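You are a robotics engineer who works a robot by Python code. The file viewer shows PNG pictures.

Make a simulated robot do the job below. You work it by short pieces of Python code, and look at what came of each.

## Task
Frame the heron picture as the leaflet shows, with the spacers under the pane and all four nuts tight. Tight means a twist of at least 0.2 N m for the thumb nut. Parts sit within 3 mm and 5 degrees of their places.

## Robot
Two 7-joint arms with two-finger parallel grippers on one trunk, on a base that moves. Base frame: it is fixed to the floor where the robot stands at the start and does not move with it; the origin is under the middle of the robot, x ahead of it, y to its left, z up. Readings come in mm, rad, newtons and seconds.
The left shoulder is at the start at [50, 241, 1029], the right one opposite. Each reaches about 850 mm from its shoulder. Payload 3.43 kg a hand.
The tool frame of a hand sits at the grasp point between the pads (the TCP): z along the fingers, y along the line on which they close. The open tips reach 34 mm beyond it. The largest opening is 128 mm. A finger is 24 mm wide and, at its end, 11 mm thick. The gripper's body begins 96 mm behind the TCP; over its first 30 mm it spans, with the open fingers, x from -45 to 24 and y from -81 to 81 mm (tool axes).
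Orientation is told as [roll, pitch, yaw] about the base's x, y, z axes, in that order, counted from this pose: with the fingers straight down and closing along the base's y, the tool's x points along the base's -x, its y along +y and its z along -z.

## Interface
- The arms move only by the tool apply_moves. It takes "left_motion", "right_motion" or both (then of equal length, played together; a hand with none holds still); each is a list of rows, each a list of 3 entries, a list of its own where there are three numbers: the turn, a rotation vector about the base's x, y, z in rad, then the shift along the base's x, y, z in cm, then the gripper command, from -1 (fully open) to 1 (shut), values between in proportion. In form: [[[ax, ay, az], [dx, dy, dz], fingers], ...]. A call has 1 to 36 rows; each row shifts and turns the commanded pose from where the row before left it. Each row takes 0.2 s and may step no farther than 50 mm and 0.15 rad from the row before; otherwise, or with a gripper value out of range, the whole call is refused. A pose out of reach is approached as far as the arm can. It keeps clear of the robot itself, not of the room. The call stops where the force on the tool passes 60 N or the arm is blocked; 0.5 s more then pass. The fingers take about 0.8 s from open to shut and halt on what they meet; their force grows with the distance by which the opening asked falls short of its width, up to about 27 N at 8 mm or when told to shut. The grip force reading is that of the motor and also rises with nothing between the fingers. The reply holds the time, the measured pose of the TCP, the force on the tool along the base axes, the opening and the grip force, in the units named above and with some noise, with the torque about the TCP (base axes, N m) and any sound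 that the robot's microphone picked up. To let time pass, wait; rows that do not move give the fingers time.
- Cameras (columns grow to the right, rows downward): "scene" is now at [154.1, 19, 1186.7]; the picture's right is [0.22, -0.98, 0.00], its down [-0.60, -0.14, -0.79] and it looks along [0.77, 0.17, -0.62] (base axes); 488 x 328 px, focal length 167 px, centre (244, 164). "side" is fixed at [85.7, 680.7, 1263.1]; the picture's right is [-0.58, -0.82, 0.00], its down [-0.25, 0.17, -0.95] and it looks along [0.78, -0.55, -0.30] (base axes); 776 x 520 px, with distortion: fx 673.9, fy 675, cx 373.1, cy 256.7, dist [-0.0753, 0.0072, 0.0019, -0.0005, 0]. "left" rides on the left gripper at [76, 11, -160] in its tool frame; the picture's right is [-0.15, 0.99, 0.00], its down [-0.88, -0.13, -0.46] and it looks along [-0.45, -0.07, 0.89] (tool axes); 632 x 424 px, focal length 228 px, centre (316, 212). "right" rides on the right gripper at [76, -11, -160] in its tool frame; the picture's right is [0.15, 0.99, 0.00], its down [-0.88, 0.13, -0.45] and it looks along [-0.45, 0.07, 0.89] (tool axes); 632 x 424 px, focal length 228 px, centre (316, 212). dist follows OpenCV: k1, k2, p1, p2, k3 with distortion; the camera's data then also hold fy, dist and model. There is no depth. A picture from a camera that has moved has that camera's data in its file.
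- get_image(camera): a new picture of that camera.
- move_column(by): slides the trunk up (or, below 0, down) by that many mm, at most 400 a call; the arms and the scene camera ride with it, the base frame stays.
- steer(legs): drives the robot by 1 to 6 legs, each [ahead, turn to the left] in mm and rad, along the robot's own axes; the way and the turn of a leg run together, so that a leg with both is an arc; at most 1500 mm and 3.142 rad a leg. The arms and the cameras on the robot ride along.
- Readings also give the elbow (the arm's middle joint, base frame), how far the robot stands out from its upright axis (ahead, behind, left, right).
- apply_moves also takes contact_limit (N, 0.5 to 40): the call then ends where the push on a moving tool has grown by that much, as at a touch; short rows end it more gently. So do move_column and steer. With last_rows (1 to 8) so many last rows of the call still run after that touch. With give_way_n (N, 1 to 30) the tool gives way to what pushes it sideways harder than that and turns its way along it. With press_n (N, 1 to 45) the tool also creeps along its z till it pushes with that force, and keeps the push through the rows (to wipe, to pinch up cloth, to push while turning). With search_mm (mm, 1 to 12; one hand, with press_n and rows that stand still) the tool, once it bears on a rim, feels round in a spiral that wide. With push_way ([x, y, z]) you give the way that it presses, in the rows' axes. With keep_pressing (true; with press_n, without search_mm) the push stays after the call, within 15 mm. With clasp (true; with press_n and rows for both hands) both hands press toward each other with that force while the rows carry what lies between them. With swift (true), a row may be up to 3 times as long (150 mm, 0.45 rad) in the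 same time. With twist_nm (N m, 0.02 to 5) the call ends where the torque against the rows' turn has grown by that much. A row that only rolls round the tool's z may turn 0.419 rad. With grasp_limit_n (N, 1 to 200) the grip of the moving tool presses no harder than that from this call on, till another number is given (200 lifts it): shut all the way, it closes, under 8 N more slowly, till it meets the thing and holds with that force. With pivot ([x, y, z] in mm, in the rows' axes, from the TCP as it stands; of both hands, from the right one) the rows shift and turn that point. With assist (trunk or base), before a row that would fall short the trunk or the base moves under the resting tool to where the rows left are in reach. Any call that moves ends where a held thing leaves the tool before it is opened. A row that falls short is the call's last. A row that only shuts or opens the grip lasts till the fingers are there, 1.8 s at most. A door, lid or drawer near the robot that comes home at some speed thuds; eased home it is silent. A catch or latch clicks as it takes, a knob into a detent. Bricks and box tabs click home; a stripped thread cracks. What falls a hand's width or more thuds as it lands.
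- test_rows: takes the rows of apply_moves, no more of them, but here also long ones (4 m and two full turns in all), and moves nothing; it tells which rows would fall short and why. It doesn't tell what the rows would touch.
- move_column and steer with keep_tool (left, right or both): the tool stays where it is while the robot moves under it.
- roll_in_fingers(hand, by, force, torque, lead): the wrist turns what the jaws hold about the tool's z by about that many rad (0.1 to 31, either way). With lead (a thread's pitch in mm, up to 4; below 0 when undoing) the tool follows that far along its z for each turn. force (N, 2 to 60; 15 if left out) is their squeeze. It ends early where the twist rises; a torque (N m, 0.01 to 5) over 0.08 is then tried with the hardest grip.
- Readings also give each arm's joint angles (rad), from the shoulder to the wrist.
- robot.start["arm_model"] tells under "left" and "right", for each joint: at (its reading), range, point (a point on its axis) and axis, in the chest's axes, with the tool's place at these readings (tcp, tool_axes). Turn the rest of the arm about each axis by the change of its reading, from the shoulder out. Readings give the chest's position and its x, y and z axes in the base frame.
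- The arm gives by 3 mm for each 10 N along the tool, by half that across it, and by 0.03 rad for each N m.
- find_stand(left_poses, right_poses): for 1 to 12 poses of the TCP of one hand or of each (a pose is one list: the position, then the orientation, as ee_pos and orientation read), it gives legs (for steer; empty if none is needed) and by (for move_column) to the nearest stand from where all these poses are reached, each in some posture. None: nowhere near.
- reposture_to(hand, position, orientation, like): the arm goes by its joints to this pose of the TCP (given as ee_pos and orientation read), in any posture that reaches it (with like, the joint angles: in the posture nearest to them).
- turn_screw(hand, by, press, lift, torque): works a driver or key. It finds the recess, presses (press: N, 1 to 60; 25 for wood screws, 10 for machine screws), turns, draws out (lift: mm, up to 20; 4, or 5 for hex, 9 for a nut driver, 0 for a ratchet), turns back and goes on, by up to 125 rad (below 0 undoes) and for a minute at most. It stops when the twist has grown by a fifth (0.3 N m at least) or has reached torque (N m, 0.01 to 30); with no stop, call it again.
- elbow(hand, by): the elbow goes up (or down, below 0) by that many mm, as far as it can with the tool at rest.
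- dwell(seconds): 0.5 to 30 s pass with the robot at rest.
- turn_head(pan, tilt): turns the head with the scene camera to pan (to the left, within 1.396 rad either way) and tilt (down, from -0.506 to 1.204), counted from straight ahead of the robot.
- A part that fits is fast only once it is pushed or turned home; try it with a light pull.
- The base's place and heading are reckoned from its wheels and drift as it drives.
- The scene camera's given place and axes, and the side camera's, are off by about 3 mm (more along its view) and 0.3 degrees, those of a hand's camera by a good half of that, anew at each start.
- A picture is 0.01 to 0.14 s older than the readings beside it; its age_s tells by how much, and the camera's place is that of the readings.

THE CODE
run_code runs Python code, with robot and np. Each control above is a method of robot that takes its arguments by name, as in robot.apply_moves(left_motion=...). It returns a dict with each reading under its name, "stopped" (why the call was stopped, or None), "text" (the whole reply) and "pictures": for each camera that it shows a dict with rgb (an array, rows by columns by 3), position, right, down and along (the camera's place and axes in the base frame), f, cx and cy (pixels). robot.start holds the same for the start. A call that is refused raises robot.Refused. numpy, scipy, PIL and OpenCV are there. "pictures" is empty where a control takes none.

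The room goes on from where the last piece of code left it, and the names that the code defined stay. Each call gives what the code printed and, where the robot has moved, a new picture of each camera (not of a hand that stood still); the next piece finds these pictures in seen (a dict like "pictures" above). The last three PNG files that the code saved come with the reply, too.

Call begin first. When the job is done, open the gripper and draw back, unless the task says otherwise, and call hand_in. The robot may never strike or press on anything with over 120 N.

Request:
begin()

```text
The code runs in /workdir/runs/start0.
time: 0.0
left_ee_pos: [383.1, 219.1, 1166.9]
left_orientation: [-0.001, -0.002, 0.0]
left_force: [0.8, -0.3, 0.5]
left_wrist_torque: [0.01, 0.06, 0.04]
left_opening: 127.9
left_gripper_force: 0.0
left_joint angles: [-0.494, 2.56, 1.189, 1.351, -0.756, 2.011, -2.36]
left_elbow: [183.9, 398.3, 1263.6]
right_ee_pos: [282.1, -116.4, 1160.3]
right_orientation: [0.005, -0.001, -0.003]
right_force: [-0.1, -0.1, 0.4]
right_wrist_torque: [-0.01, 0.02, 0.01]
right_opening: 128.1
right_gripper_force: 0.0
right_joint angles: [2.492, 0.508, -1.454, 1.611, -0.66, 2.011, -1.766]
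right_elbow: [219.5, -374.8, 1253.5]
trunk travel left (down, up): [-200.0, 201.0]
robot x, y, heading: [-2.8, 4.6, 0.001]
stands out: [430.0, 280.0, 468.0, 438.0]
chest position: [-0.1, -1.5, 1028.7]
chest axes: [[1.0, 0.0, 0.0], [0.0, 1.0, 0.0], [0.0, 0.0, 1.0]]
head pan, tilt: [0.223, 0.663]
at 0 s; pictures: scene, right, left, side
```

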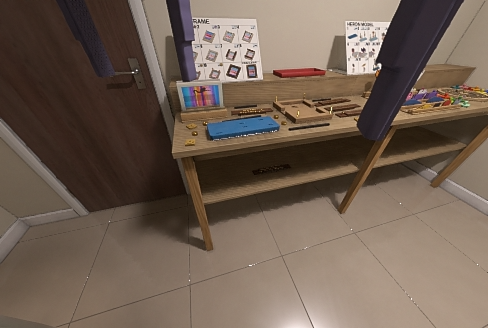

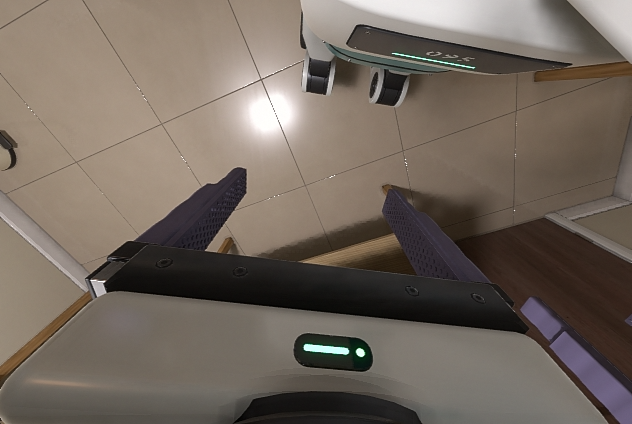

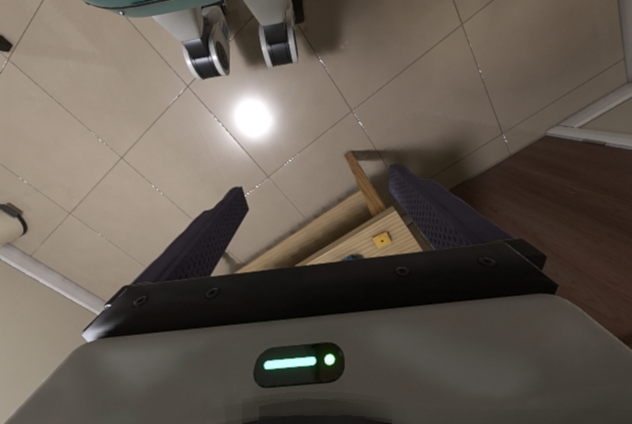

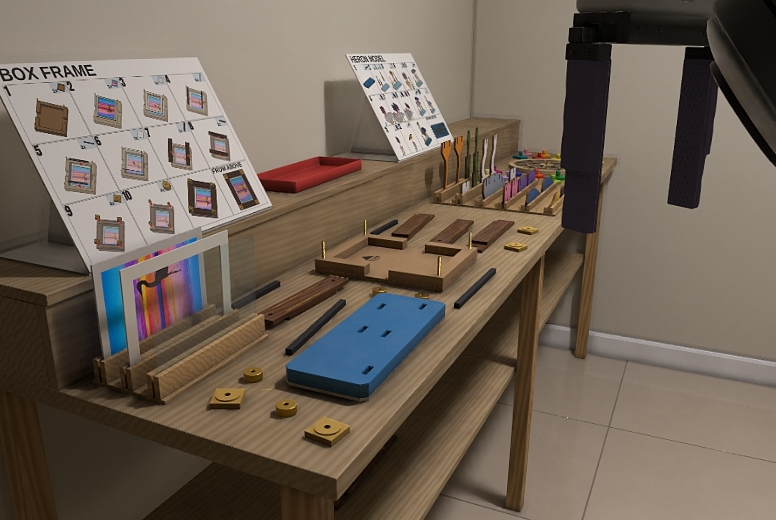

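```python
from PIL import Image
import cv2, os, json
print(robot.start.keys())
P=robot.start['pictures']
for k,v in P.items():
    print(k,{a:(b if a!='rgb' else b.shape) for a,b in v.items()})
def zoom(p,box,s,name):
    im=Image.fromarray(p['rgb'] if isinstance(p,dict) else p).crop(box)
    im=im.resize((int(im.width*s),int(im.height*s)),Image.BICUBIC); im.save(name); return im
zoom(P['side'],(0,40,290,280),4.5,'a.png')
zoom(P['side'],(60,170,560,480),3,'b.png')
zoom(P['scene'],(160,0,488,180),4.5,'c.png')
print(json.dumps(robot.start['arm_model'],default=str))
print(robot.start['text'])
print(os.listdir('.'))
```

```text
dict_keys(['stopped', 'text', 'time', 'left_ee_pos', 'left_orientation', 'left_force', 'left_wrist_torque', 'left_opening', 'left_gripper_force', 'left_joint angles', 'left_elbow', 'right_ee_pos', 'right_orientation', 'right_force', 'right_wrist_torque', 'right_opening', 'right_gripper_force', 'right_joint angles', 'right_elbow', 'trunk travel left (down, up)', 'robot x, y, heading', 'stands out', 'chest position', 'chest axes', 'head pan, tilt', 'pictures', 'arm_model'])
scene {'position': array([ 154.1,   19. , 1186.7]), 'right': array([ 0.2207, -0.9753,  0.    ]), 'down': array([-0.6006, -0.1359, -0.7879]), 'along': array([ 0.7685,  0.1739, -0.6157]), 'f': 166.9, 'cx': 244.0, 'cy': 164.0, 'age_s': 0.046, 'rgb': (328, 488, 3)}
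right {'position': array([ 205.8, -127.9, 1318.2]), 'right': array([-0.1451,  0.9895,  0.002 ]), 'down': array([0.881 , 0.1283, 0.4554]), 'along': array([ 0.4503,  0.0679, -0.8903]), 'f': 227.9, 'cx': 316.0, 'cy': 212.0, 'age_s': 0.041, 'rgb': (424, 632, 3)}
left {'position': array([ 307.8,  230.2, 1327.2]), 'right': array([ 1.456e-01,  9.894e-01, -5.000e-04]), 'down': array([ 0.8801, -0.1293,  0.4569]), 'along': array([ 0.4519, -0.0669, -0.8896]), 'f': 227.9, 'cx': 316.0, 'cy': 212.0, 'age_s': 0.035, 'rgb': (424, 632, 3)}
side {'position': array([  85.7,  680.7, 1263.1]), 'right': array([-0.5778, -0.8162,  0.    ]), 'down': array([-0.2463,  0.1743, -0.9534]), 'along': array([ 0.7782, -0.5508, -0.3017]), 'f': 673.9, 'cx': 373.1, 'cy': 256.7, 'fy': 675.0, 'dist': array([-0.0753,  0.0072,  0.0019, -0.0005,  0.    ]), 'model': 'radial', 'age_s': 0.055, 'rgb': (520, 776, 3)}
{"left": {"at": [-0.4934, 2.56005, 1.18909, 1.35071, -0.7552, 2.00992, -2.36003], "range": [[-1.15192, 2.96706], [-0.40143, 2.56563], [-2.56563, 2.56563], [0.03491, 2.51327], [-2.86234, 2.86234], [-2.00713, 2.00713], [-3.00197, 3.00197]], "point": [[50.0, 176.8, 0.0], [50.0, 241.2, 0.0], [86.8, 292.2, 68.4], [184.1, 395.9, 233.6], [251.0, 348.9, 287.7], [382.0, 219.0, 374.7], [382.0, 219.0, 319.7]], "axis": [[0.0, -1.0, 0.0], [0.8807, 0.0, -0.4736], [-0.3957, -0.5494, -0.7359], [0.7204, 0.3113, -0.6198], [-0.6422, 0.6368, -0.4266], [0.704, 0.7102, 0.0002], [-0.0013, 0.001, 1.0]], "slides": [false, false, false, false, false, false, false], "tcp": [382.3, 218.8, 138.8], "tool_axes": [[-1.0, -0.0004, -0.0013], [-0.0004, 1.0, -0.001], [0.0013, -0.001, -1.0]]}, "right": {"at": [2.49285, 0.50754, -1.45351, 1.61024, -0.65921, 2.00992, -1.7668], "range": [[-1.15192, 2.96706], [-0.40143, 2.56563], [-2.56563, 2.56563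], [0.03491, 2.51327], [-2.86234, 2.86234], [-2.00713, 2.00713], [-3.00197, 3.00197]], "point": [[50.0, -176.7, 0.0], [50.0, -241.1, 0.0], [99.1, -286.3, 64.8], [217.7, -374.5, 225.0], [245.4, -298.4, 280.3], [281.6, -117.5, 367.5], [281.6, -117.4, 312.5]], "axis": [[0.0, -1.0, 0.0], [0.7968, 0.0, -0.6042], [0.5281, -0.486, 0.6964], [-0.8257, -0.1022, 0.5548], [0.1775, 0.8865, 0.4275], [-0.9807, 0.1957, 0.0014], [-0.0009, 0.0027, -1.0]], "slides": [false, false, false, false, false, false, false], "tcp": [281.4, -116.9, 131.5], "tool_axes": [[-1.0, 0.0009, 0.0009], [0.0009, 1.0, 0.0027], [-0.0009, 0.0027, -1.0]]}}
time: 0.0
left_ee_pos: [383.1, 219.1, 1166.9]
left_orientation: [-0.001, -0.002, 0.0]
left_force: [0.8, -0.3, 0.5]
left_wrist_torque: [0.01, 0.06, 0.04]
left_opening: 127.9
left_gripper_force: 0.0
left_joint angles: [-0.494, 2.56, 1.189, 1.351, -0.756, 2.011, -2.36]
left_elbow: [183.9, 398.3, 1263.6]
right_ee_pos: [282.1, -116.4, 1160.3]
right_orientation: [0.005, -0.001, -0.003]
right_force: [-0.1, -0.1, 0.4]
right_wrist_torque: [-0.01, 0.02, 0.01]
right_opening: 128.1
right_gripper_force: 0.0
right_joint angles: [2.492, 0.508, -1.454, 1.611, -0.66, 2.011, -1.766]
right_elbow: [219.5, -374.8, 1253.5]
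trunk travel left (down, up): [-200.0, 201.0]
robot x, y, heading: [-2.8, 4.6, 0.001]
stands out: [430.0, 280.0, 468.0, 438.0]
chest position: [-0.1, -1.5, 1028.7]
chest axes: [[1.0, 0.0, 0.0], [0.0, 1.0, 0.0], [0.0, 0.0, 1.0]]
head pan, tilt: [0.223, 0.663]
['now.json', '.link', '.new', 'a.png', '.mark', 'c.png', '.shown', 'printed.txt', 'pics', 'b.png']
at 0 s; pictures: a.png, b.png, c.png
```

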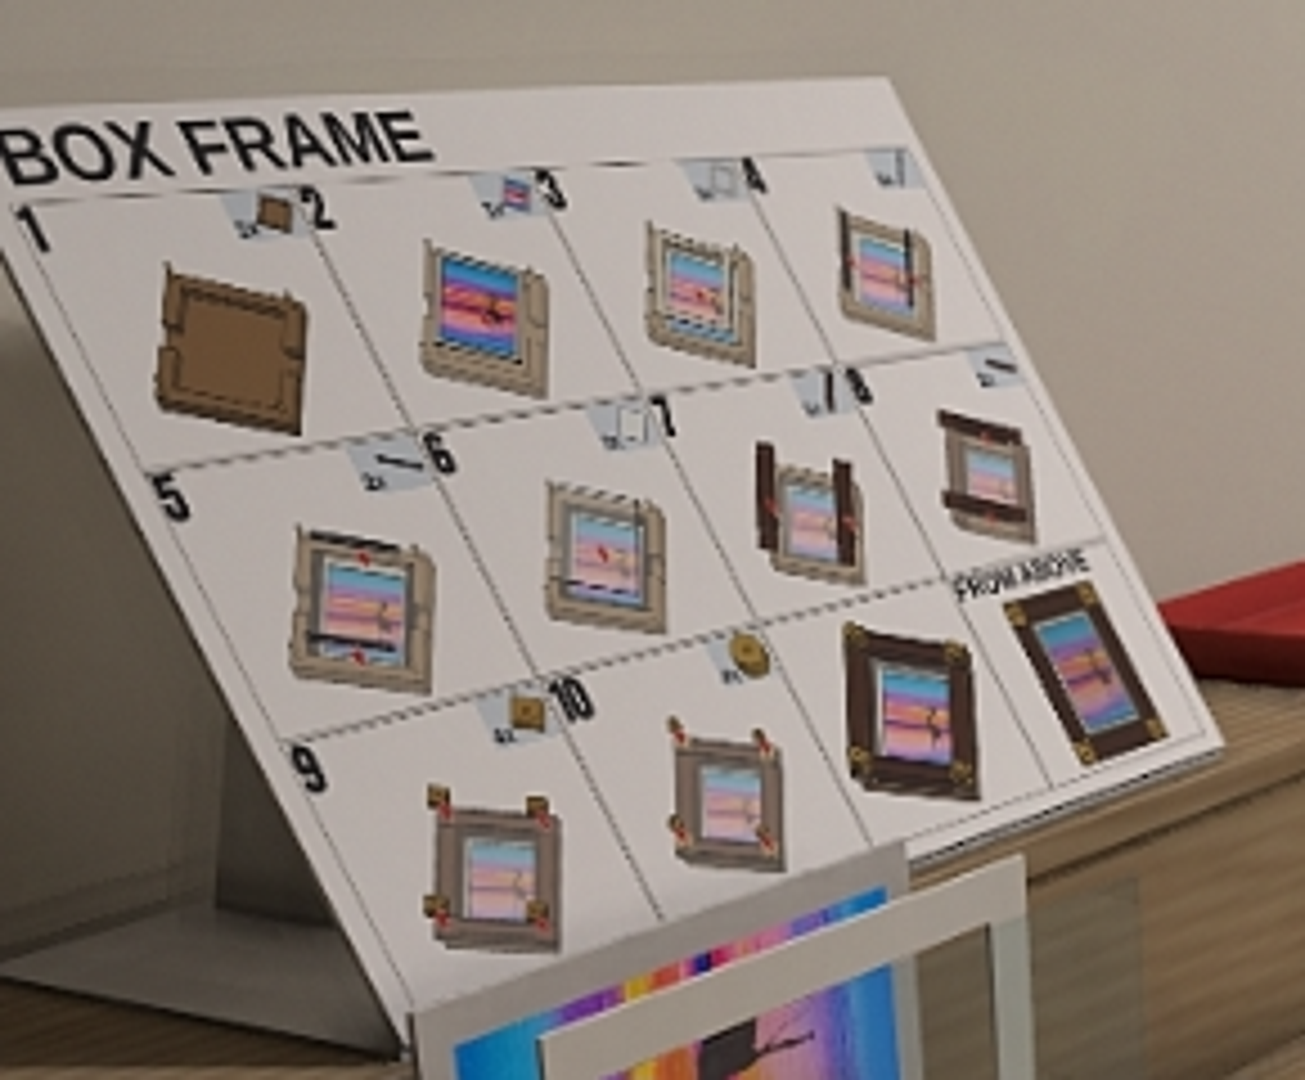

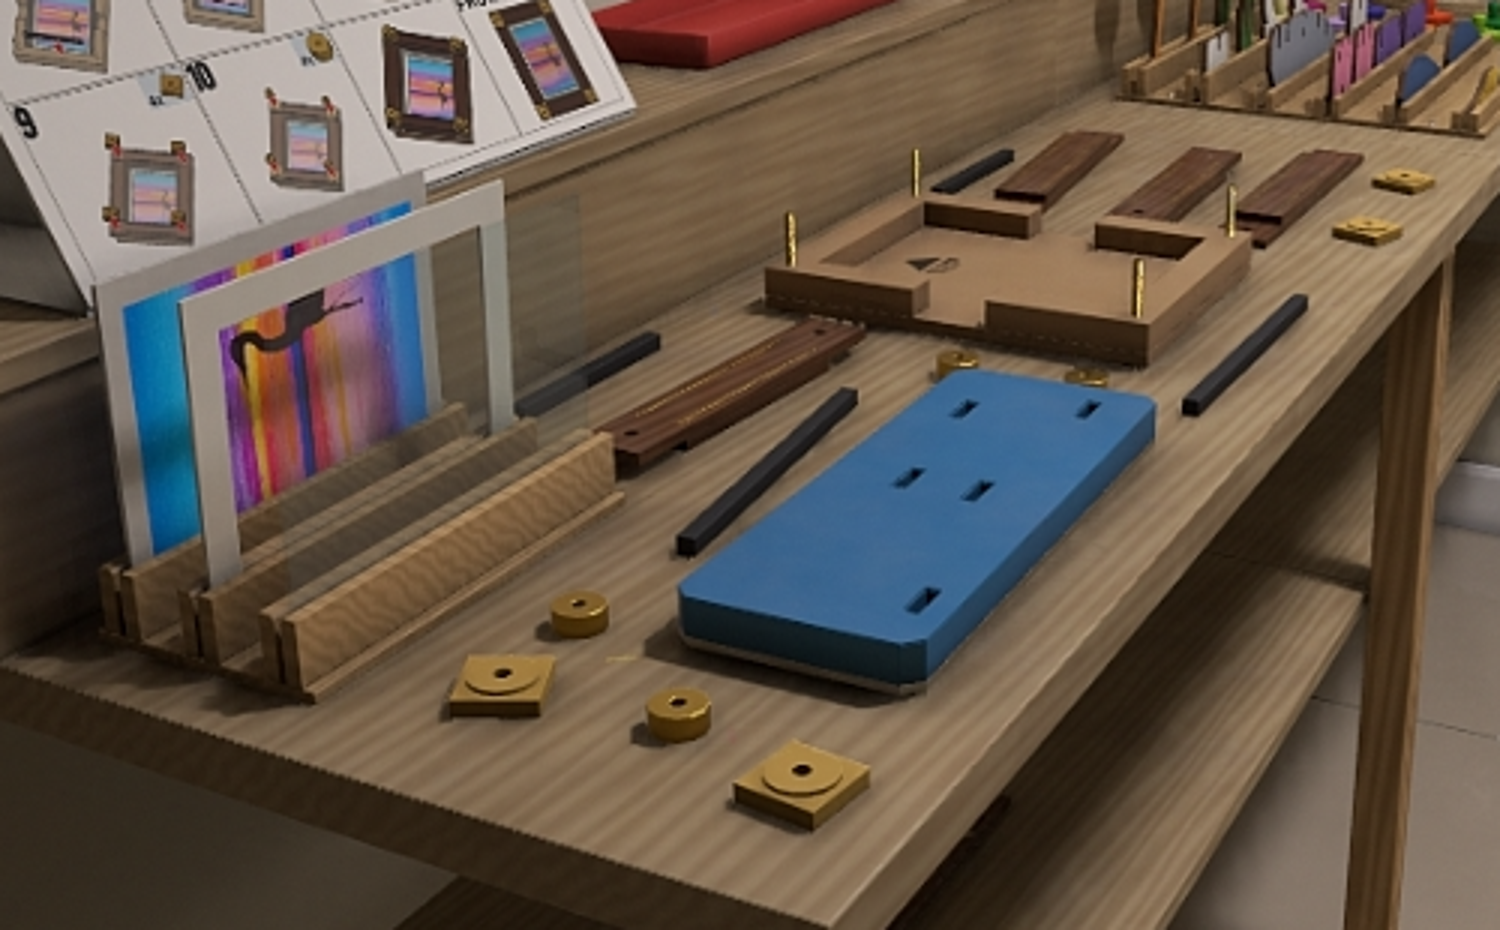

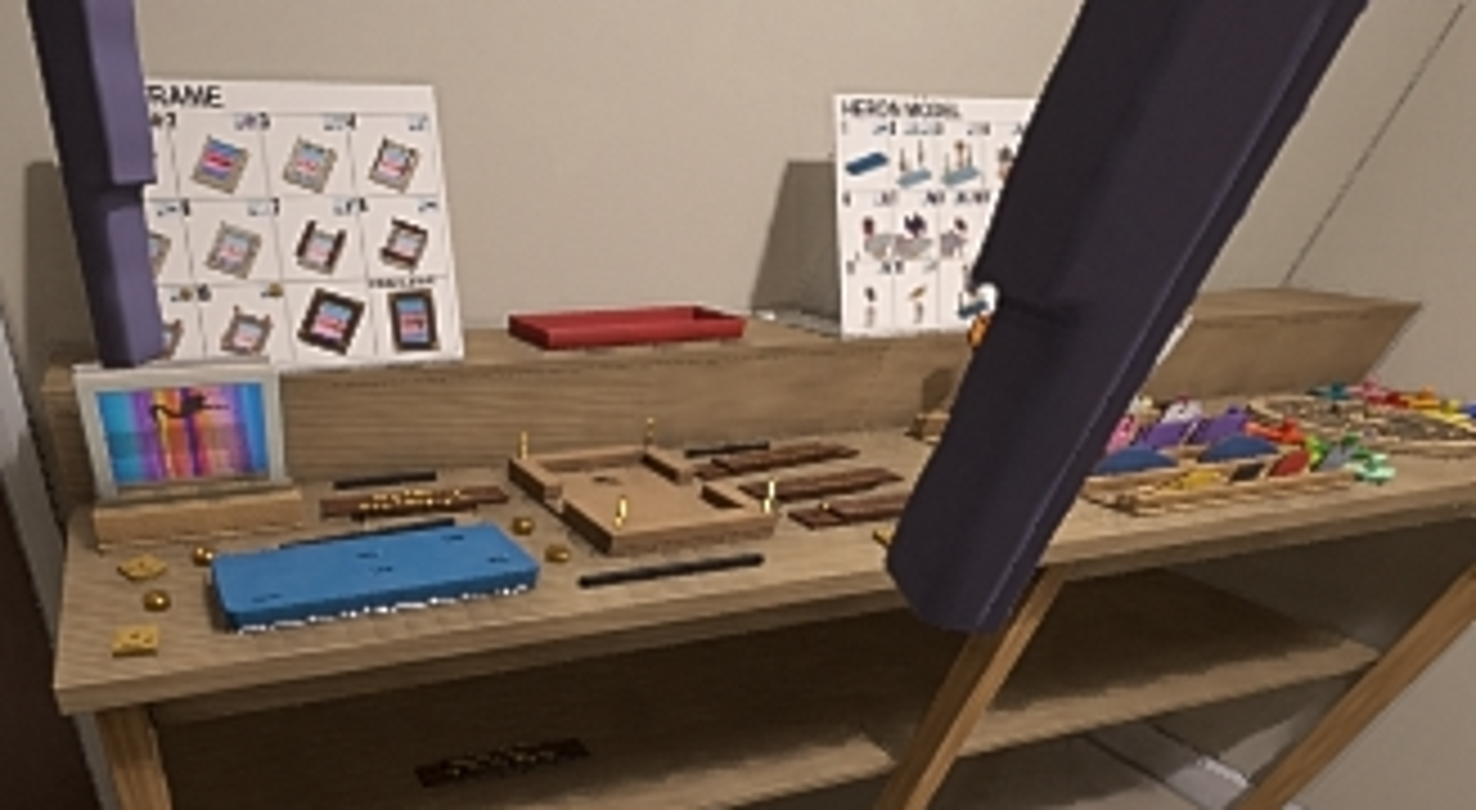

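```python
from scipy.spatial.transform import Rotation as Rot
def ray(p,u,v):
    if 'dist' in p:
        K=np.array([[p['f'],0,p['cx']],[0,p['fy'],p['cy']],[0,0,1]])
        x,y=cv2.undistortPoints(np.array([[[u,v]]],float),K,np.array(p['dist']))[0,0]
    else:
        x=(u-p['cx'])/p['f']; y=(v-p['cy'])/p['f']
    d=x*np.array(p['right'])+y*np.array(p['down'])+np.array(p['along'])
    return np.array(p['position'],float), d/np.linalg.norm(d)
def onz(p,u,v,z):
    o,d=ray(p,u,v); return o+d*(z-o[2])/d[2]
def tri(*obs):
    A=np.zeros((3,3));b=np.zeros(3);rs=[]
    for p,u,v in obs:
        o,d=ray(p,u,v);M=np.eye(3)-np.outer(d,d);A+=M;b+=M@o;rs.append((o,M))
    X=np.linalg.solve(A,b)
    return X,[round(float(np.linalg.norm(M@(X-o))),2) for o,M in rs]
def proj(p,X):
    X=np.atleast_2d(np.array(X,float))-np.array(p['position'])
    z=X@np.array(p['along']);x=X@np.array(p['right'])/z;y=X@np.array(p['down'])/z
    if 'dist' in p:
        k1,k2,p1,p2,k3=p['dist'];r2=x*x+y*y;s=1+k1*r2+k2*r2**2+k3*r2**3
        xd=x*s+2*p1*x*y+p2*(r2+2*x*x);yd=y*s+p1*(r2+2*y*y)+2*p2*x*y
        return np.c_[p['f']*xd+p['cx'],p['fy']*yd+p['cy']]
    return np.c_[p['f']*x+p['cx'],p['f']*y+p['cy']]
np.set_printoptions(precision=1,suppress=True,linewidth=160)
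S=P['side'];C=P['scene']
def sb(x,y):return (S,60+x/3,170+y/3)
def sc(x,y):return (C,160+x/4.5,y/4.5)
for n,a,b in [('plate1',(802,770),(135,637)),('nut',(678,703),(156,598)),('plate2',(503,674),(141,567)),('stud FL',(1139,262),(622,497)),('stud BL',(790,213),(523,433)),('stud BR',(916,150),(650,419)),('studFR',(1231,186),(771,482)),('tablecorner',(830,925),(57,690)),('leaf BR',(636,108),(463,358)),('mat TR',(502,181),(278,372))]:
    print(n,*tri(sb(*a),sc(*b)))
```

```text
plate1 [650.6 343.8 859.3] [1.67, 1.67]
nut [720.2 358.1 859.3] [1.59, 1.59]
plate2 [782.5 404.8 857.6] [0.83, 0.83]
stud FL [926.4 -55.2 912.8] [2.42, 2.42]
stud BL [1128.7   56.8  912. ] [1.47, 1.47]
stud BR [1213.7  -97.5  913.5] [3.28, 3.28]
studFR [1014.4 -210.2  911.8] [0.6, 0.6]
tablecorner [578.9 377.3 847.5] [1.65, 1.65]
leaf BR [1166.1  141.3  984.3] [2.2, 2.2]
mat TR [ 971.3  311.7 1005. ] [1.81, 1.81]
at 0 s; pictures: none, as the robot has not moved
```

```python
for uv in [(336,479),(450,345),(560,222),(60,392),(0,372)]:
    print(uv,onz(S,*uv,848))
ims=[]
for pan,tilt in [(-0.7,0.9),(0.0,1.2),(-1.39,0.6)]:
    r=robot.turn_head(pan=pan,tilt=tilt)
    p=robot.get_image(camera='scene')
    print(p.keys())
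    ims.append(p['pictures']['scene']['rgb'])
Image.fromarray(np.hstack(ims)).save('a.png')
r=robot.turn_head(pan=0,tilt=0.7)
```

```text
(336, 479) [575.3 379.8 848. ]
(450, 345) [747.2  76.2 848. ]
(560, 222) [1122.  -615.7  848. ]
(60, 392) [924.  572.6 848. ]
(0, 372) [1028.6  629.8  848. ]
dict_keys(['stopped', 'text', 'taken', 'pictures'])
dict_keys(['stopped', 'text', 'taken', 'pictures'])
dict_keys(['stopped', 'text', 'taken', 'pictures'])
at 7 s; pictures: scene, side, a.png
```

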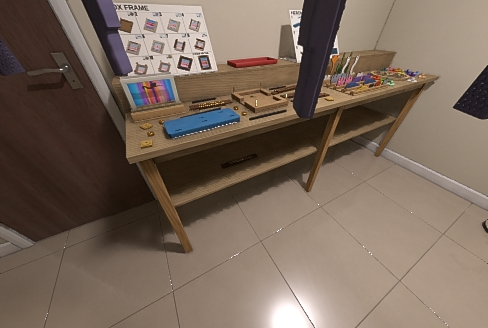

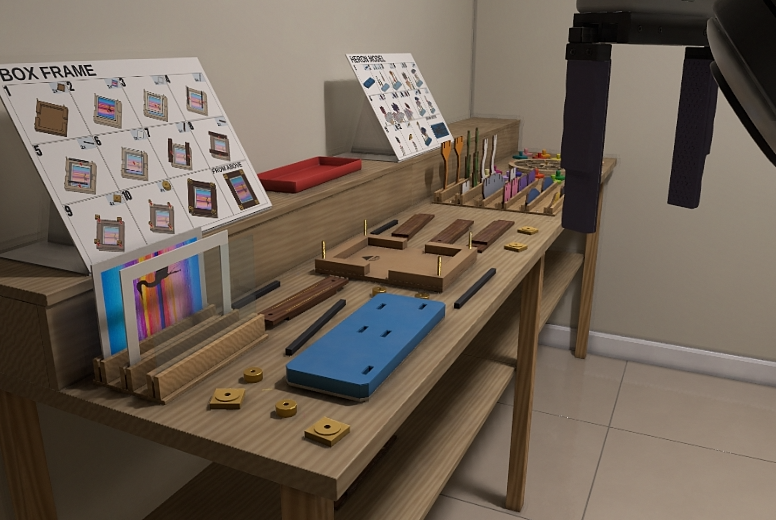

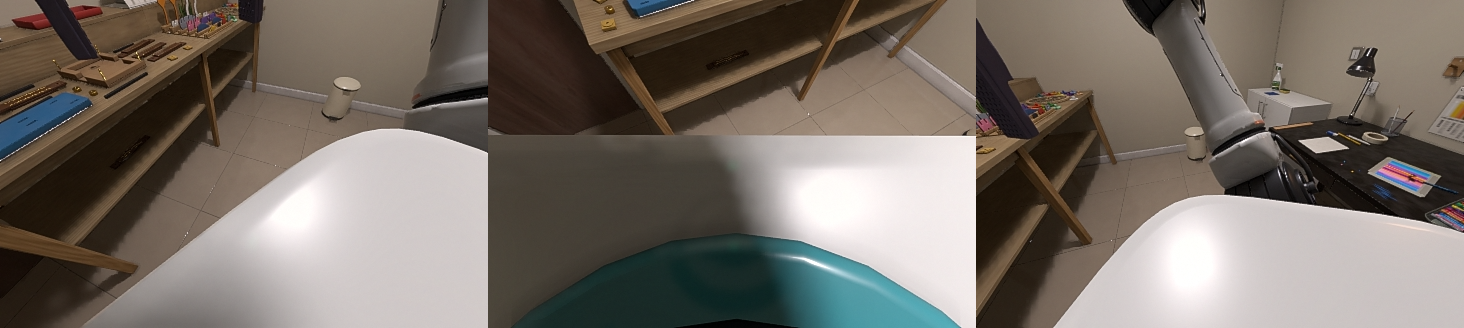

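```python
q=p['pictures']['scene']
for uv in [(294,130),(390,210),(470,225)]:
    print(onz(q,*uv,740))
print(onz(q,220,160,0))
TH0=np.arctan2(547,995.5); O0=np.array([576.,379.,0])
U0=np.array([np.cos(TH0),np.sin(TH0),0]);V0=np.array([-np.sin(TH0),np.cos(TH0),0])
tgt=O0-430*U0-480*V0
print(TH0,tgt)
d=tgt[:2]-np.array([-2.8,4.6]);a=np.arctan2(d[1],d[0]);print(a,np.linalg.norm(d))
r=robot.steer(legs=[[0,float(a)],[float(np.linalg.norm(d)),0],[0,float(TH0-a)]])
print(r['text'])
```

```text
[  -55.3 -1198.9   740. ]
[-335.4 -552.1  740. ]
[-550.  -531.5  740. ]
[  726.3 -1829.5     0. ]
0.5024382277278778 [ 430.3 -248.7    0. ]
-0.5292995209659855 501.7533600408655
time: 14.1
left_ee_pos: [661.3, 117.4, 1167.4]
left_orientation: [-0.003, -0.001, 0.506]
left_force: [-0.1, 0.2, -0.3]
left_wrist_torque: [-0.01, 0.01, 0.0]
left_opening: 127.9
left_gripper_force: 0.0
left_joint angles: [-0.492, 2.56, 1.189, 1.351, -0.754, 2.009, -2.361]
left_elbow: [400.7, 176.6, 1262.8]
right_ee_pos: [736.6, -224.1, 1159.8]
right_orientation: [0.004, 0.0, 0.505]
right_force: [0.4, -0.1, -0.3]
right_wrist_torque: [-0.02, 0.03, -0.01]
right_opening: 128.1
right_gripper_force: 0.0
right_joint angles: [2.491, 0.506, -1.452, 1.609, -0.66, 2.011, -1.766]
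right_elbow: [804.4, -476.2, 1252.9]
trunk travel left (down, up): [-200.0, 201.0]
robot x, y, heading: [431.4, -260.4, 0.504]
stands out: [430.0, 280.0, 468.0, 438.0]
chest position: [433.5, -257.3, 1029.6]
chest axes: [[0.8741, 0.4857, 0.0], [-0.4857, 0.8741, 0.0002], [0.0001, -0.0001, 1.0]]
head pan, tilt: [-0.002, 0.702]
at 14 s; pictures: scene, right, left, side
```

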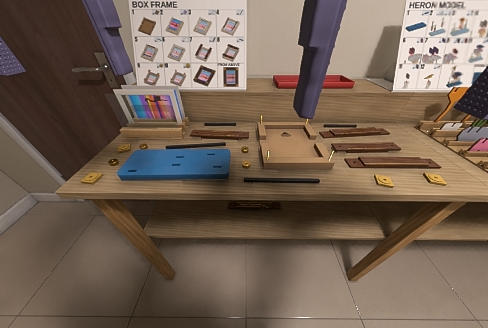

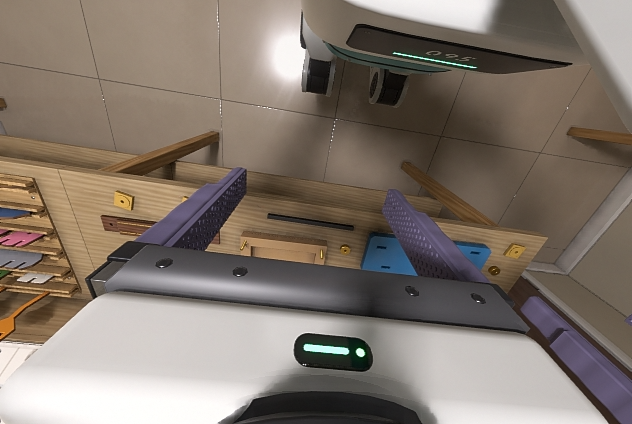

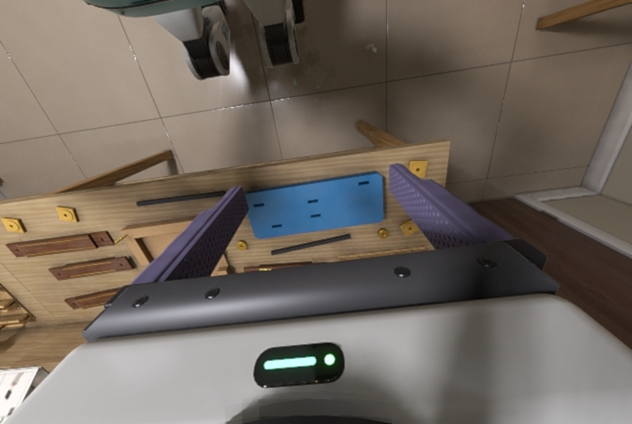

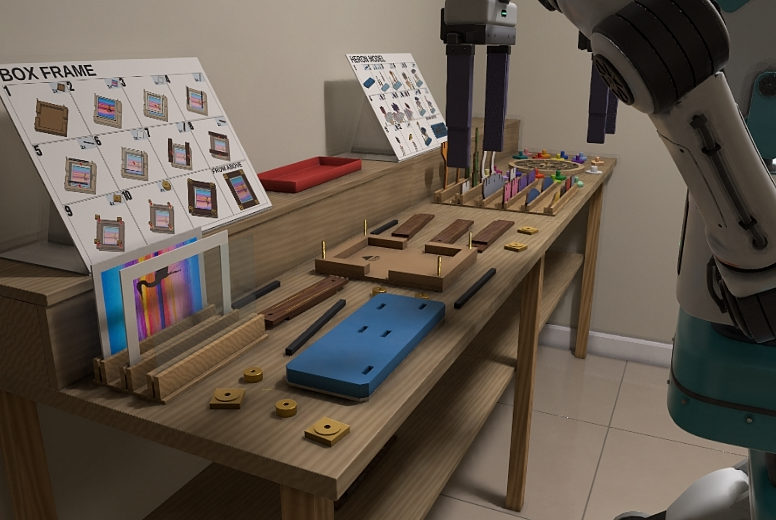

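```python
import time, pickle
R0=np.diag([-1.,1,-1])
RT=Rot.from_euler('z',TH0).as_matrix()   # table->base
def toT(p): return RT.T@(np.array(p,float)-O0)
def toB(p): return RT@np.array(p,float)+O0
def oriR(o): return RT.T@Rot.from_euler('xyz',o).as_matrix()@R0
def Rori(R): return Rot.from_matrix(RT@R@R0.T).as_euler('xyz')
def Rz(a): return Rot.from_euler('z',a,degrees=True).as_matrix()
def Ry(a): return Rot.from_euler('y',a,degrees=True).as_matrix()
def Rx(a): return Rot.from_euler('x',a,degrees=True).as_matrix()
def down(yaw=0): return Rz(yaw)@R0
ST={'r':r}; GR={'left':-1.,'right':-1.}
def upd(r):
    ST['r']=r
    if r.get('stopped'): print('STOPPED:',r['stopped'])
    for l in r['text'].split('\n'):
        k=l.split(':')[0]
        if k not in KNOWN and l.strip(): print('>>',l)
    return r
KNOWN=set(l.split(':')[0] for l in robot.start['text'].split('\n'))
def pose(h,r=None):
    r=r or ST['r']; return toT(r[h+'_ee_pos']),oriR(r[h+'_orientation'])
def eul(R): return Rot.from_matrix(R@R0.T).as_euler('xyz',degrees=True)
def rob(r=None):
    r=r or ST['r'];x,y,t=r['robot x, y, heading'];p=toT([x,y,0]);return np.array([p[0],p[1],np.degrees(t-TH0)])
def show(h):
    r=ST['r'];p,R=pose(h)
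    print(h,'p',p,'e',eul(R),'F',RT.T@np.array(r[h+'_force']),'T',np.round(RT.T@np.array(r[h+'_wrist_torque']),2).tolist(),'open',r[h+'_opening'],'gf',r[h+'_gripper_force'],'q',r[h+'_joint angles'],'elb',toT(r[h+'_elbow']))
def mkrows(p0,Ra,p1,Rb,g,step=25,astep=0.1,nmin=1):
    dp=RT@(np.array(p1,float)-p0); rv=RT@Rot.from_matrix(Rb@Ra.T).as_rotvec()
    n=max(nmin,int(np.ceil(np.linalg.norm(dp)/step-1e-6)),int(np.ceil(np.linalg.norm(rv)/astep-1e-6)))
    return [[(rv/n).tolist(),(dp/n/10).tolist(),float(g)] for i in range(n)]
def still(g,n=1): return [[[0,0,0],[0,0,0],float(g)] for i in range(n)]
def send(h,rows,**kw):
    for i in range(0,len(rows),36):
        r=upd(robot.apply_moves(**{h+'_motion':rows[i:i+36]},**kw))
        if r['stopped']: break
    return r
def goto(h,p,R=None,step=25,astep=0.1,**kw):
    p0,Ra=pose(h)
    return send(h,mkrows(p0,Ra,p,Ra if R is None else R,GR[h],step,astep),**kw)
def test(h,*wps):
    p0,Ra=pose(h);rows=[]
    for p,R in wps:
        rows+=mkrows(p0,Ra,p,R,GR[h],150,0.4);p0,Ra=np.array(p,float),R
    t=robot.test_rows(**{h+'_motion':rows});print(t['text']);return t
def camT(p):
    q=dict(p);q['position']=toT(p['position'])
    for k in('right','down','along'):q[k]=RT.T@np.array(p[k])
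    return q
def snap(c):
    return camT(robot.get_image(camera=c)['pictures'][c])
print(rob());show('left');show('right')
r=upd(robot.move_column(by=150))
show('left');show('right')
test('left',([30,-220,1150],down(0)))
test('right',([30,-720,1150],down(0)))
```

```text
[-434.6 -490.7    0.1]
left p [ -51.2 -270.3 1167.4] e [-0.2 -0.1  0.2] F [ 0.   0.2 -0.3] T [-0.0, 0.01, 0.0] open 127.9 gf 0.0 q [-0.492, 2.56, 1.189, 1.351, -0.754, 2.009, -2.361] elb [-251.1  -93.  1262.8]
right p [-149.7 -605.9 1159.8] e [0.2 0.  0.1] F [ 0.3 -0.3 -0.3] T [-0.0, 0.04, -0.01] open 128.1 gf 0.0 q [2.491, 0.506, -1.452, 1.609, -0.66, 2.011, -1.766] elb [-211.7 -859.5 1252.9]
left p [ -51.7 -270.1 1317.6] e [-0.2  0.1  0.2] F [0.5 0.1 0.7] T [-0.02, 0.02, 0.04] open 127.9 gf 0.1 q [-0.492, 2.564, 1.189, 1.344, -0.754, 2.014, -2.363] elb [-252.   -96.2 1410.4]
right p [-150.  -605.6 1309.4] e [0.2 0.  0.1] F [ 0.9 -0.7  0.1] T [0.03, -0.01, 0.0] open 128.1 gf 0.0 q [2.492, 0.504, -1.45, 1.602, -0.66, 2.016, -1.768] elb [-213.  -861.6 1401.3]
every row is in reach
every row is in reach
at 16 s; pictures: scene, right, left, side
```

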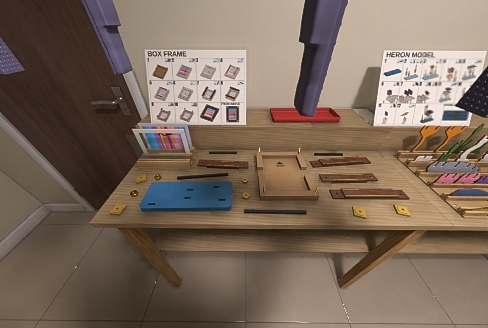

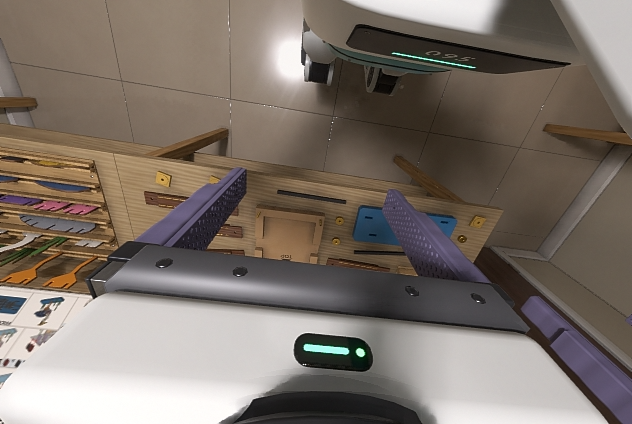

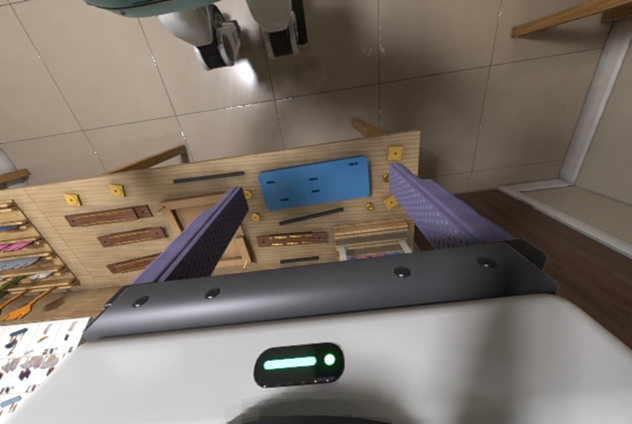

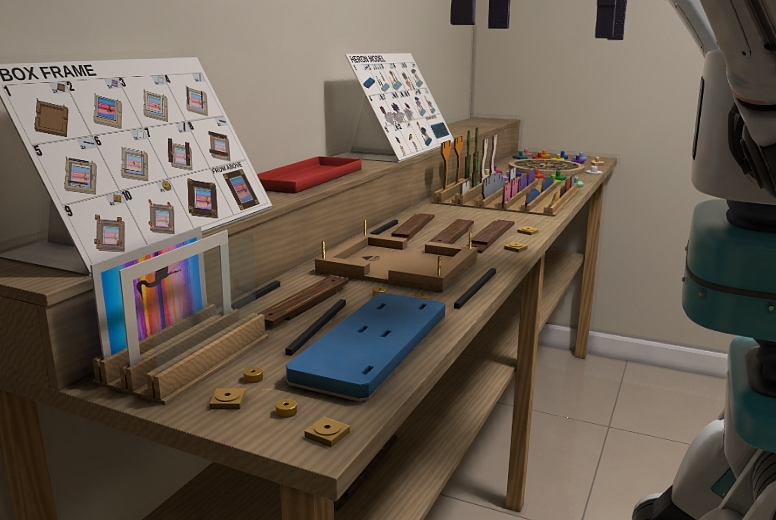

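```python
def both(pl,Rl,pr,Rr,step=25,astep=0.1,**kw):
    a=pose('left');b=pose('right')
    n=max(len(mkrows(*a,pl,Rl,0,step,astep)),len(mkrows(*b,pr,Rr,0,step,astep)))
    return upd(robot.apply_moves(left_motion=mkrows(*a,pl,Rl,GR['left'],step,astep,n),right_motion=mkrows(*b,pr,Rr,GR['right'],step,astep,n),**kw))
both([-40,-200,1150],down(0),[-40,-740,1130],down(0))
r=upd(robot.steer(legs=[[140,0]]))
print(rob(),r['stands out']);show('left');show('right')
```

```text
>> left joints allow a turn about the tool's z of: [0.698, -5.585]
>> right joints allow a turn about the tool's z of: [5.411, -0.873]
[-295.9 -493.5    0.2] [441.0, 280.0, 556.0, 548.0]
left p [  99.4 -200.8 1149. ] e [-0.2 -0.1  0.2] F [-0.4  0.3  0.2] T [-0.01, -0.06, 0.02] open 127.9 gf 0.0 q [-0.621, 2.189, 1.04, 1.833, -1.011, 1.714, -2.365] elb [-125.9   -7.2 1331.6]
right p [  98.6 -740.6 1129.7] e [ 0.2 -0.1  0.1] F [-1.   0.4 -0.8] T [-0.0, -0.02, -0.01] open 128.1 gf 0.2 q [2.25, 0.948, -1.792, 1.899, -1.091, 1.761, -2.187] elb [ -84.3 -972.  1301.5]
at 21 s; pictures: scene, right, left, side
```

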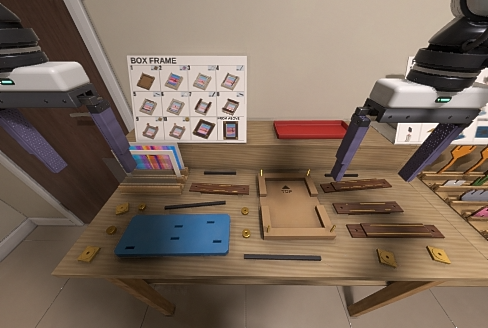

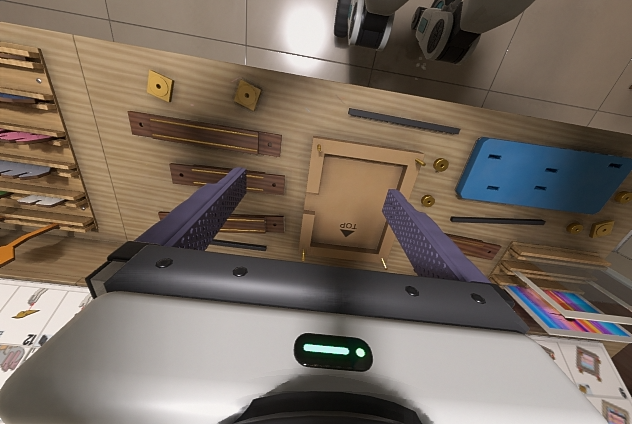

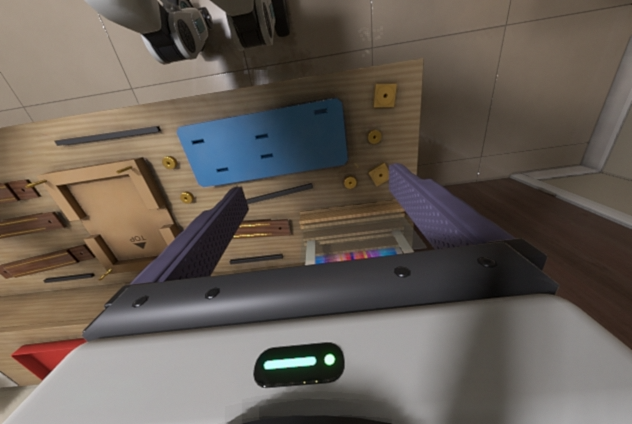

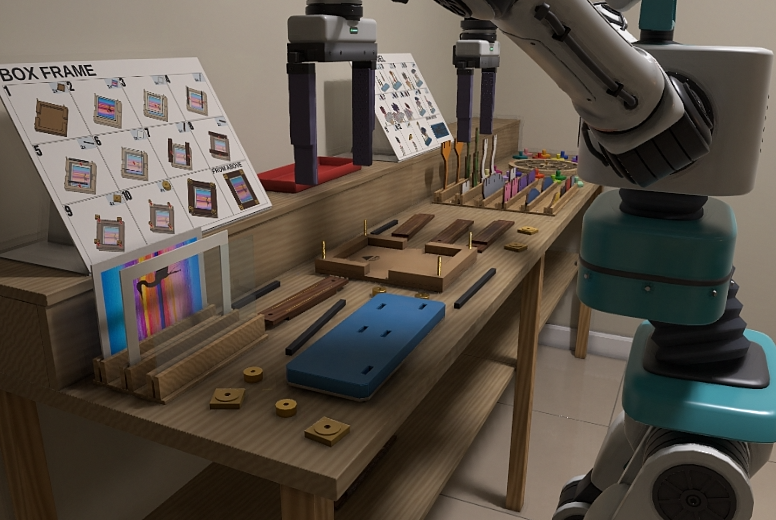

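```python
ST_=camT(S);CT_=camT(C)
print(tri((ST_,197.5,57),(CT_,256.7,19.5)),tri((ST_,272,206),(CT_,262.9,79.5)))
def ortho(p,z,u0,u1,v0,v1,s=3,grid=10,name=None,marks=None):
    # picture: up=+u, left=+v
    us=u1-(np.arange(int((u1-u0)*s))+.5)/s; vs=v1-(np.arange(int((v1-v0)*s))+.5)/s
    V,U=np.meshgrid(vs,us);X=np.c_[U.ravel(),V.ravel(),np.full(U.size,z)]
    uv=proj(p,X).astype(np.float32)-PIXOFF
    im=cv2.remap(p['rgb'],uv[:,0].reshape(U.shape),uv[:,1].reshape(U.shape),cv2.INTER_CUBIC)
    im=np.ascontiguousarray(im)
    if grid:
        for u in np.arange(np.ceil(u0/grid)*grid,u1,grid):
            y=int(round((u1-u)*s));cv2.line(im,(0,y),(8,y),(255,255,0),1);cv2.putText(im,str(int(u)),(10,y+4),0,0.4,(255,255,0),1)
        for v in np.arange(np.ceil(v0/grid)*grid,v1,grid):
            x=int(round((v1-v)*s));cv2.line(im,(x,0),(x,8),(255,255,0),1);cv2.putText(im,str(int(v)),(x-16,20),0,0.4,(255,255,0),1)
    for m in (marks or []):
        cv2.drawMarker(im,(int(round((v1-m[1])*s-.5)),int(round((u1-m[0])*s-.5))),(0,255,0),cv2.MARKER_CROSS,9,1)
    if name: Image.fromarray(im).save(name)
    return im
PIXOFF=np.float32(0.5)
goto('right',[230,-635,1040],down(0))
show('right')
V1=snap('right')
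ortho(V1,850,20,400,-900,-400,2.5,50,'a.png');
```

```text
(array([ 556.6, -498.1, 1244.6]), [0.59, 0.59]) (array([ 402.7, -492.5,  984.4]), [2.34, 2.34])
>> right joints allow a turn about the tool's z of: [5.585, -0.698]
right p [ 230.6 -634.9 1039.2] e [0.1 0.1 0.1] F [-0.2 -0.9 -0.4] T [-0.03, -0.02, 0.02] open 128.1 gf 0.1 q [1.946, 0.478, -1.843, 1.403, -1.225, 1.539, -2.267] elb [  23.5 -857.7 1276.7]
at 23 s; pictures: scene, right, side, a.png
```

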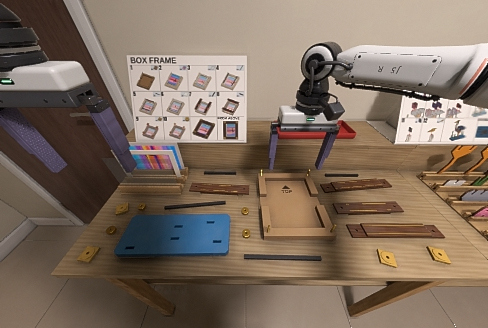

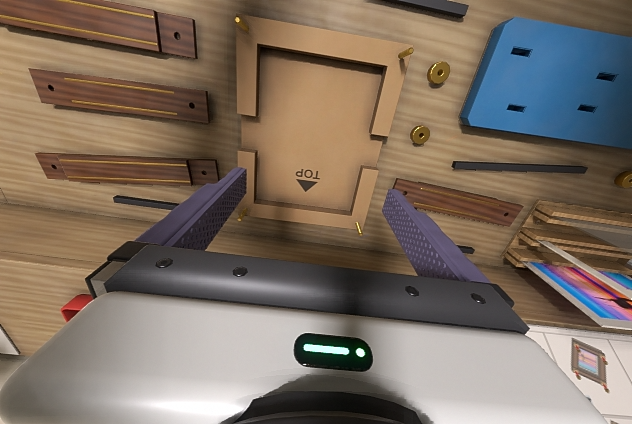

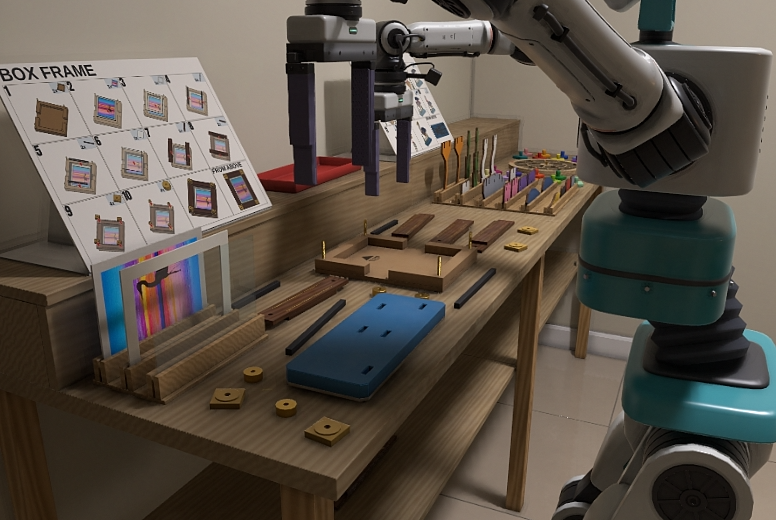

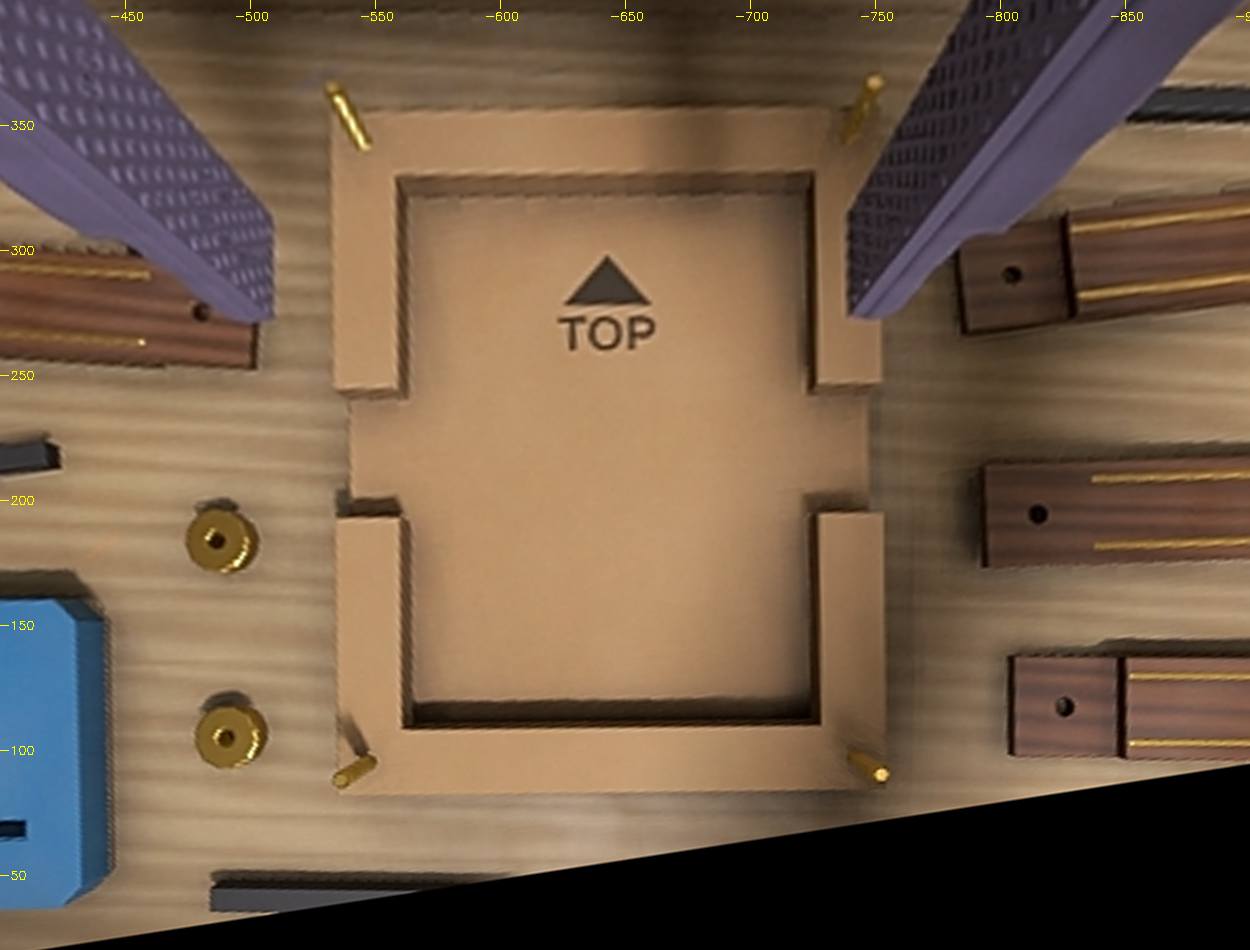

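```python
CAM={'right':np.array([76,-11,-160.]),'left':np.array([76,11,-160.])}
def plane_view(p,o,ex,ey,w,h,s,name=None):
    X,Y=np.meshgrid((np.arange(int(w*s))+.5)/s,(np.arange(int(h*s))+.5)/s)
    Pts=np.array(o)+X.ravel()[:,None]*np.array(ex)+Y.ravel()[:,None]*np.array(ey)
    uv=proj(p,Pts).astype(np.float32)-PIXOFF
    im=cv2.remap(p['rgb'],uv[:,0].reshape(X.shape),uv[:,1].reshape(X.shape),cv2.INTER_LANCZOS4)
    if name: Image.fromarray(im).save(name)
    return im
Rl=Rz(15)@Ry(-45)@R0
print(Rl[:,2])
cam=np.array([255,-460,1215.]);tcp=cam-Rl@CAM['right'];print(tcp,tcp+34*Rl[:,2])
nL=np.array([-0.863,0,0.505]);print('clear',[(tcp+34*Rl[:,2]+s*70*Rl[:,1]-np.array([403,0,984]))@nL for s in(-1,1)])
t=test('right',([200,-600,1130],Rl),(tcp,Rl))
```

```text
[ 0.7  0.2 -0.7]
[ 413.3 -406.2 1155.6] [ 436.6 -400.  1131.6]
clear [np.float64(29.915427921702552), np.float64(61.185944950989125)]
every row is in reach
at 23 s; pictures: scene, side
```

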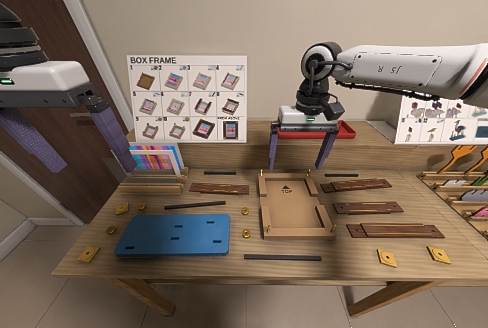

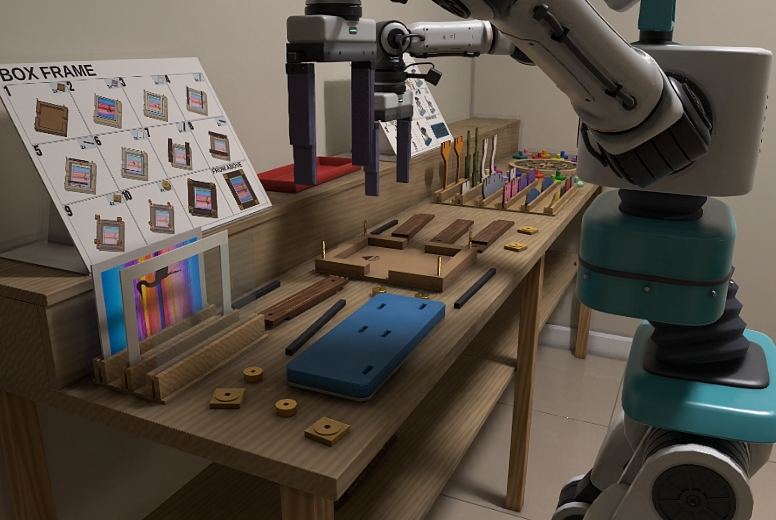

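```python
goto('left',[60,-100,1150],down(0))
goto('right',[200,-600,1130],Rl)
goto('right',tcp+np.array([-5,0,15]),Rl,step=20)
show('right')
L1=[snap('right') for i in range(4)]
def avg(ps):
    q=dict(ps[0]);q['rgb']=np.mean([p['rgb'].astype(float) for p in ps],0).round().astype(np.uint8)
    for k in('position','right','down','along'):q[k]=np.mean([p[k] for p in ps],0)
    return q
L1=avg(L1)
plane_view(L1,[556,-60,1245],[0,-1,0],[-0.505,0,-0.863],445,310,3.3,'a.png');
```

```text
>> left joints allow a turn about the tool's z of: [0.349, -5.934]
>> right joints allow a turn about the tool's z of: [5.236, -1.222]
>> right joints allow a turn about the tool's z of: [5.411, -0.524]
right p [ 410.4 -407.4 1168.2] e [  0.1 -44.6  14.8] F [ 0.  -0.4 -0.1] T [0.02, -0.0, 0.01] open 128.1 gf 0.1 q [1.934, -0.157, -1.71, 0.698, -1.658, 1.087, -2.454] elb [  42.3 -661.  1284.5]
at 30 s; pictures: scene, right, left, side, a.png
```

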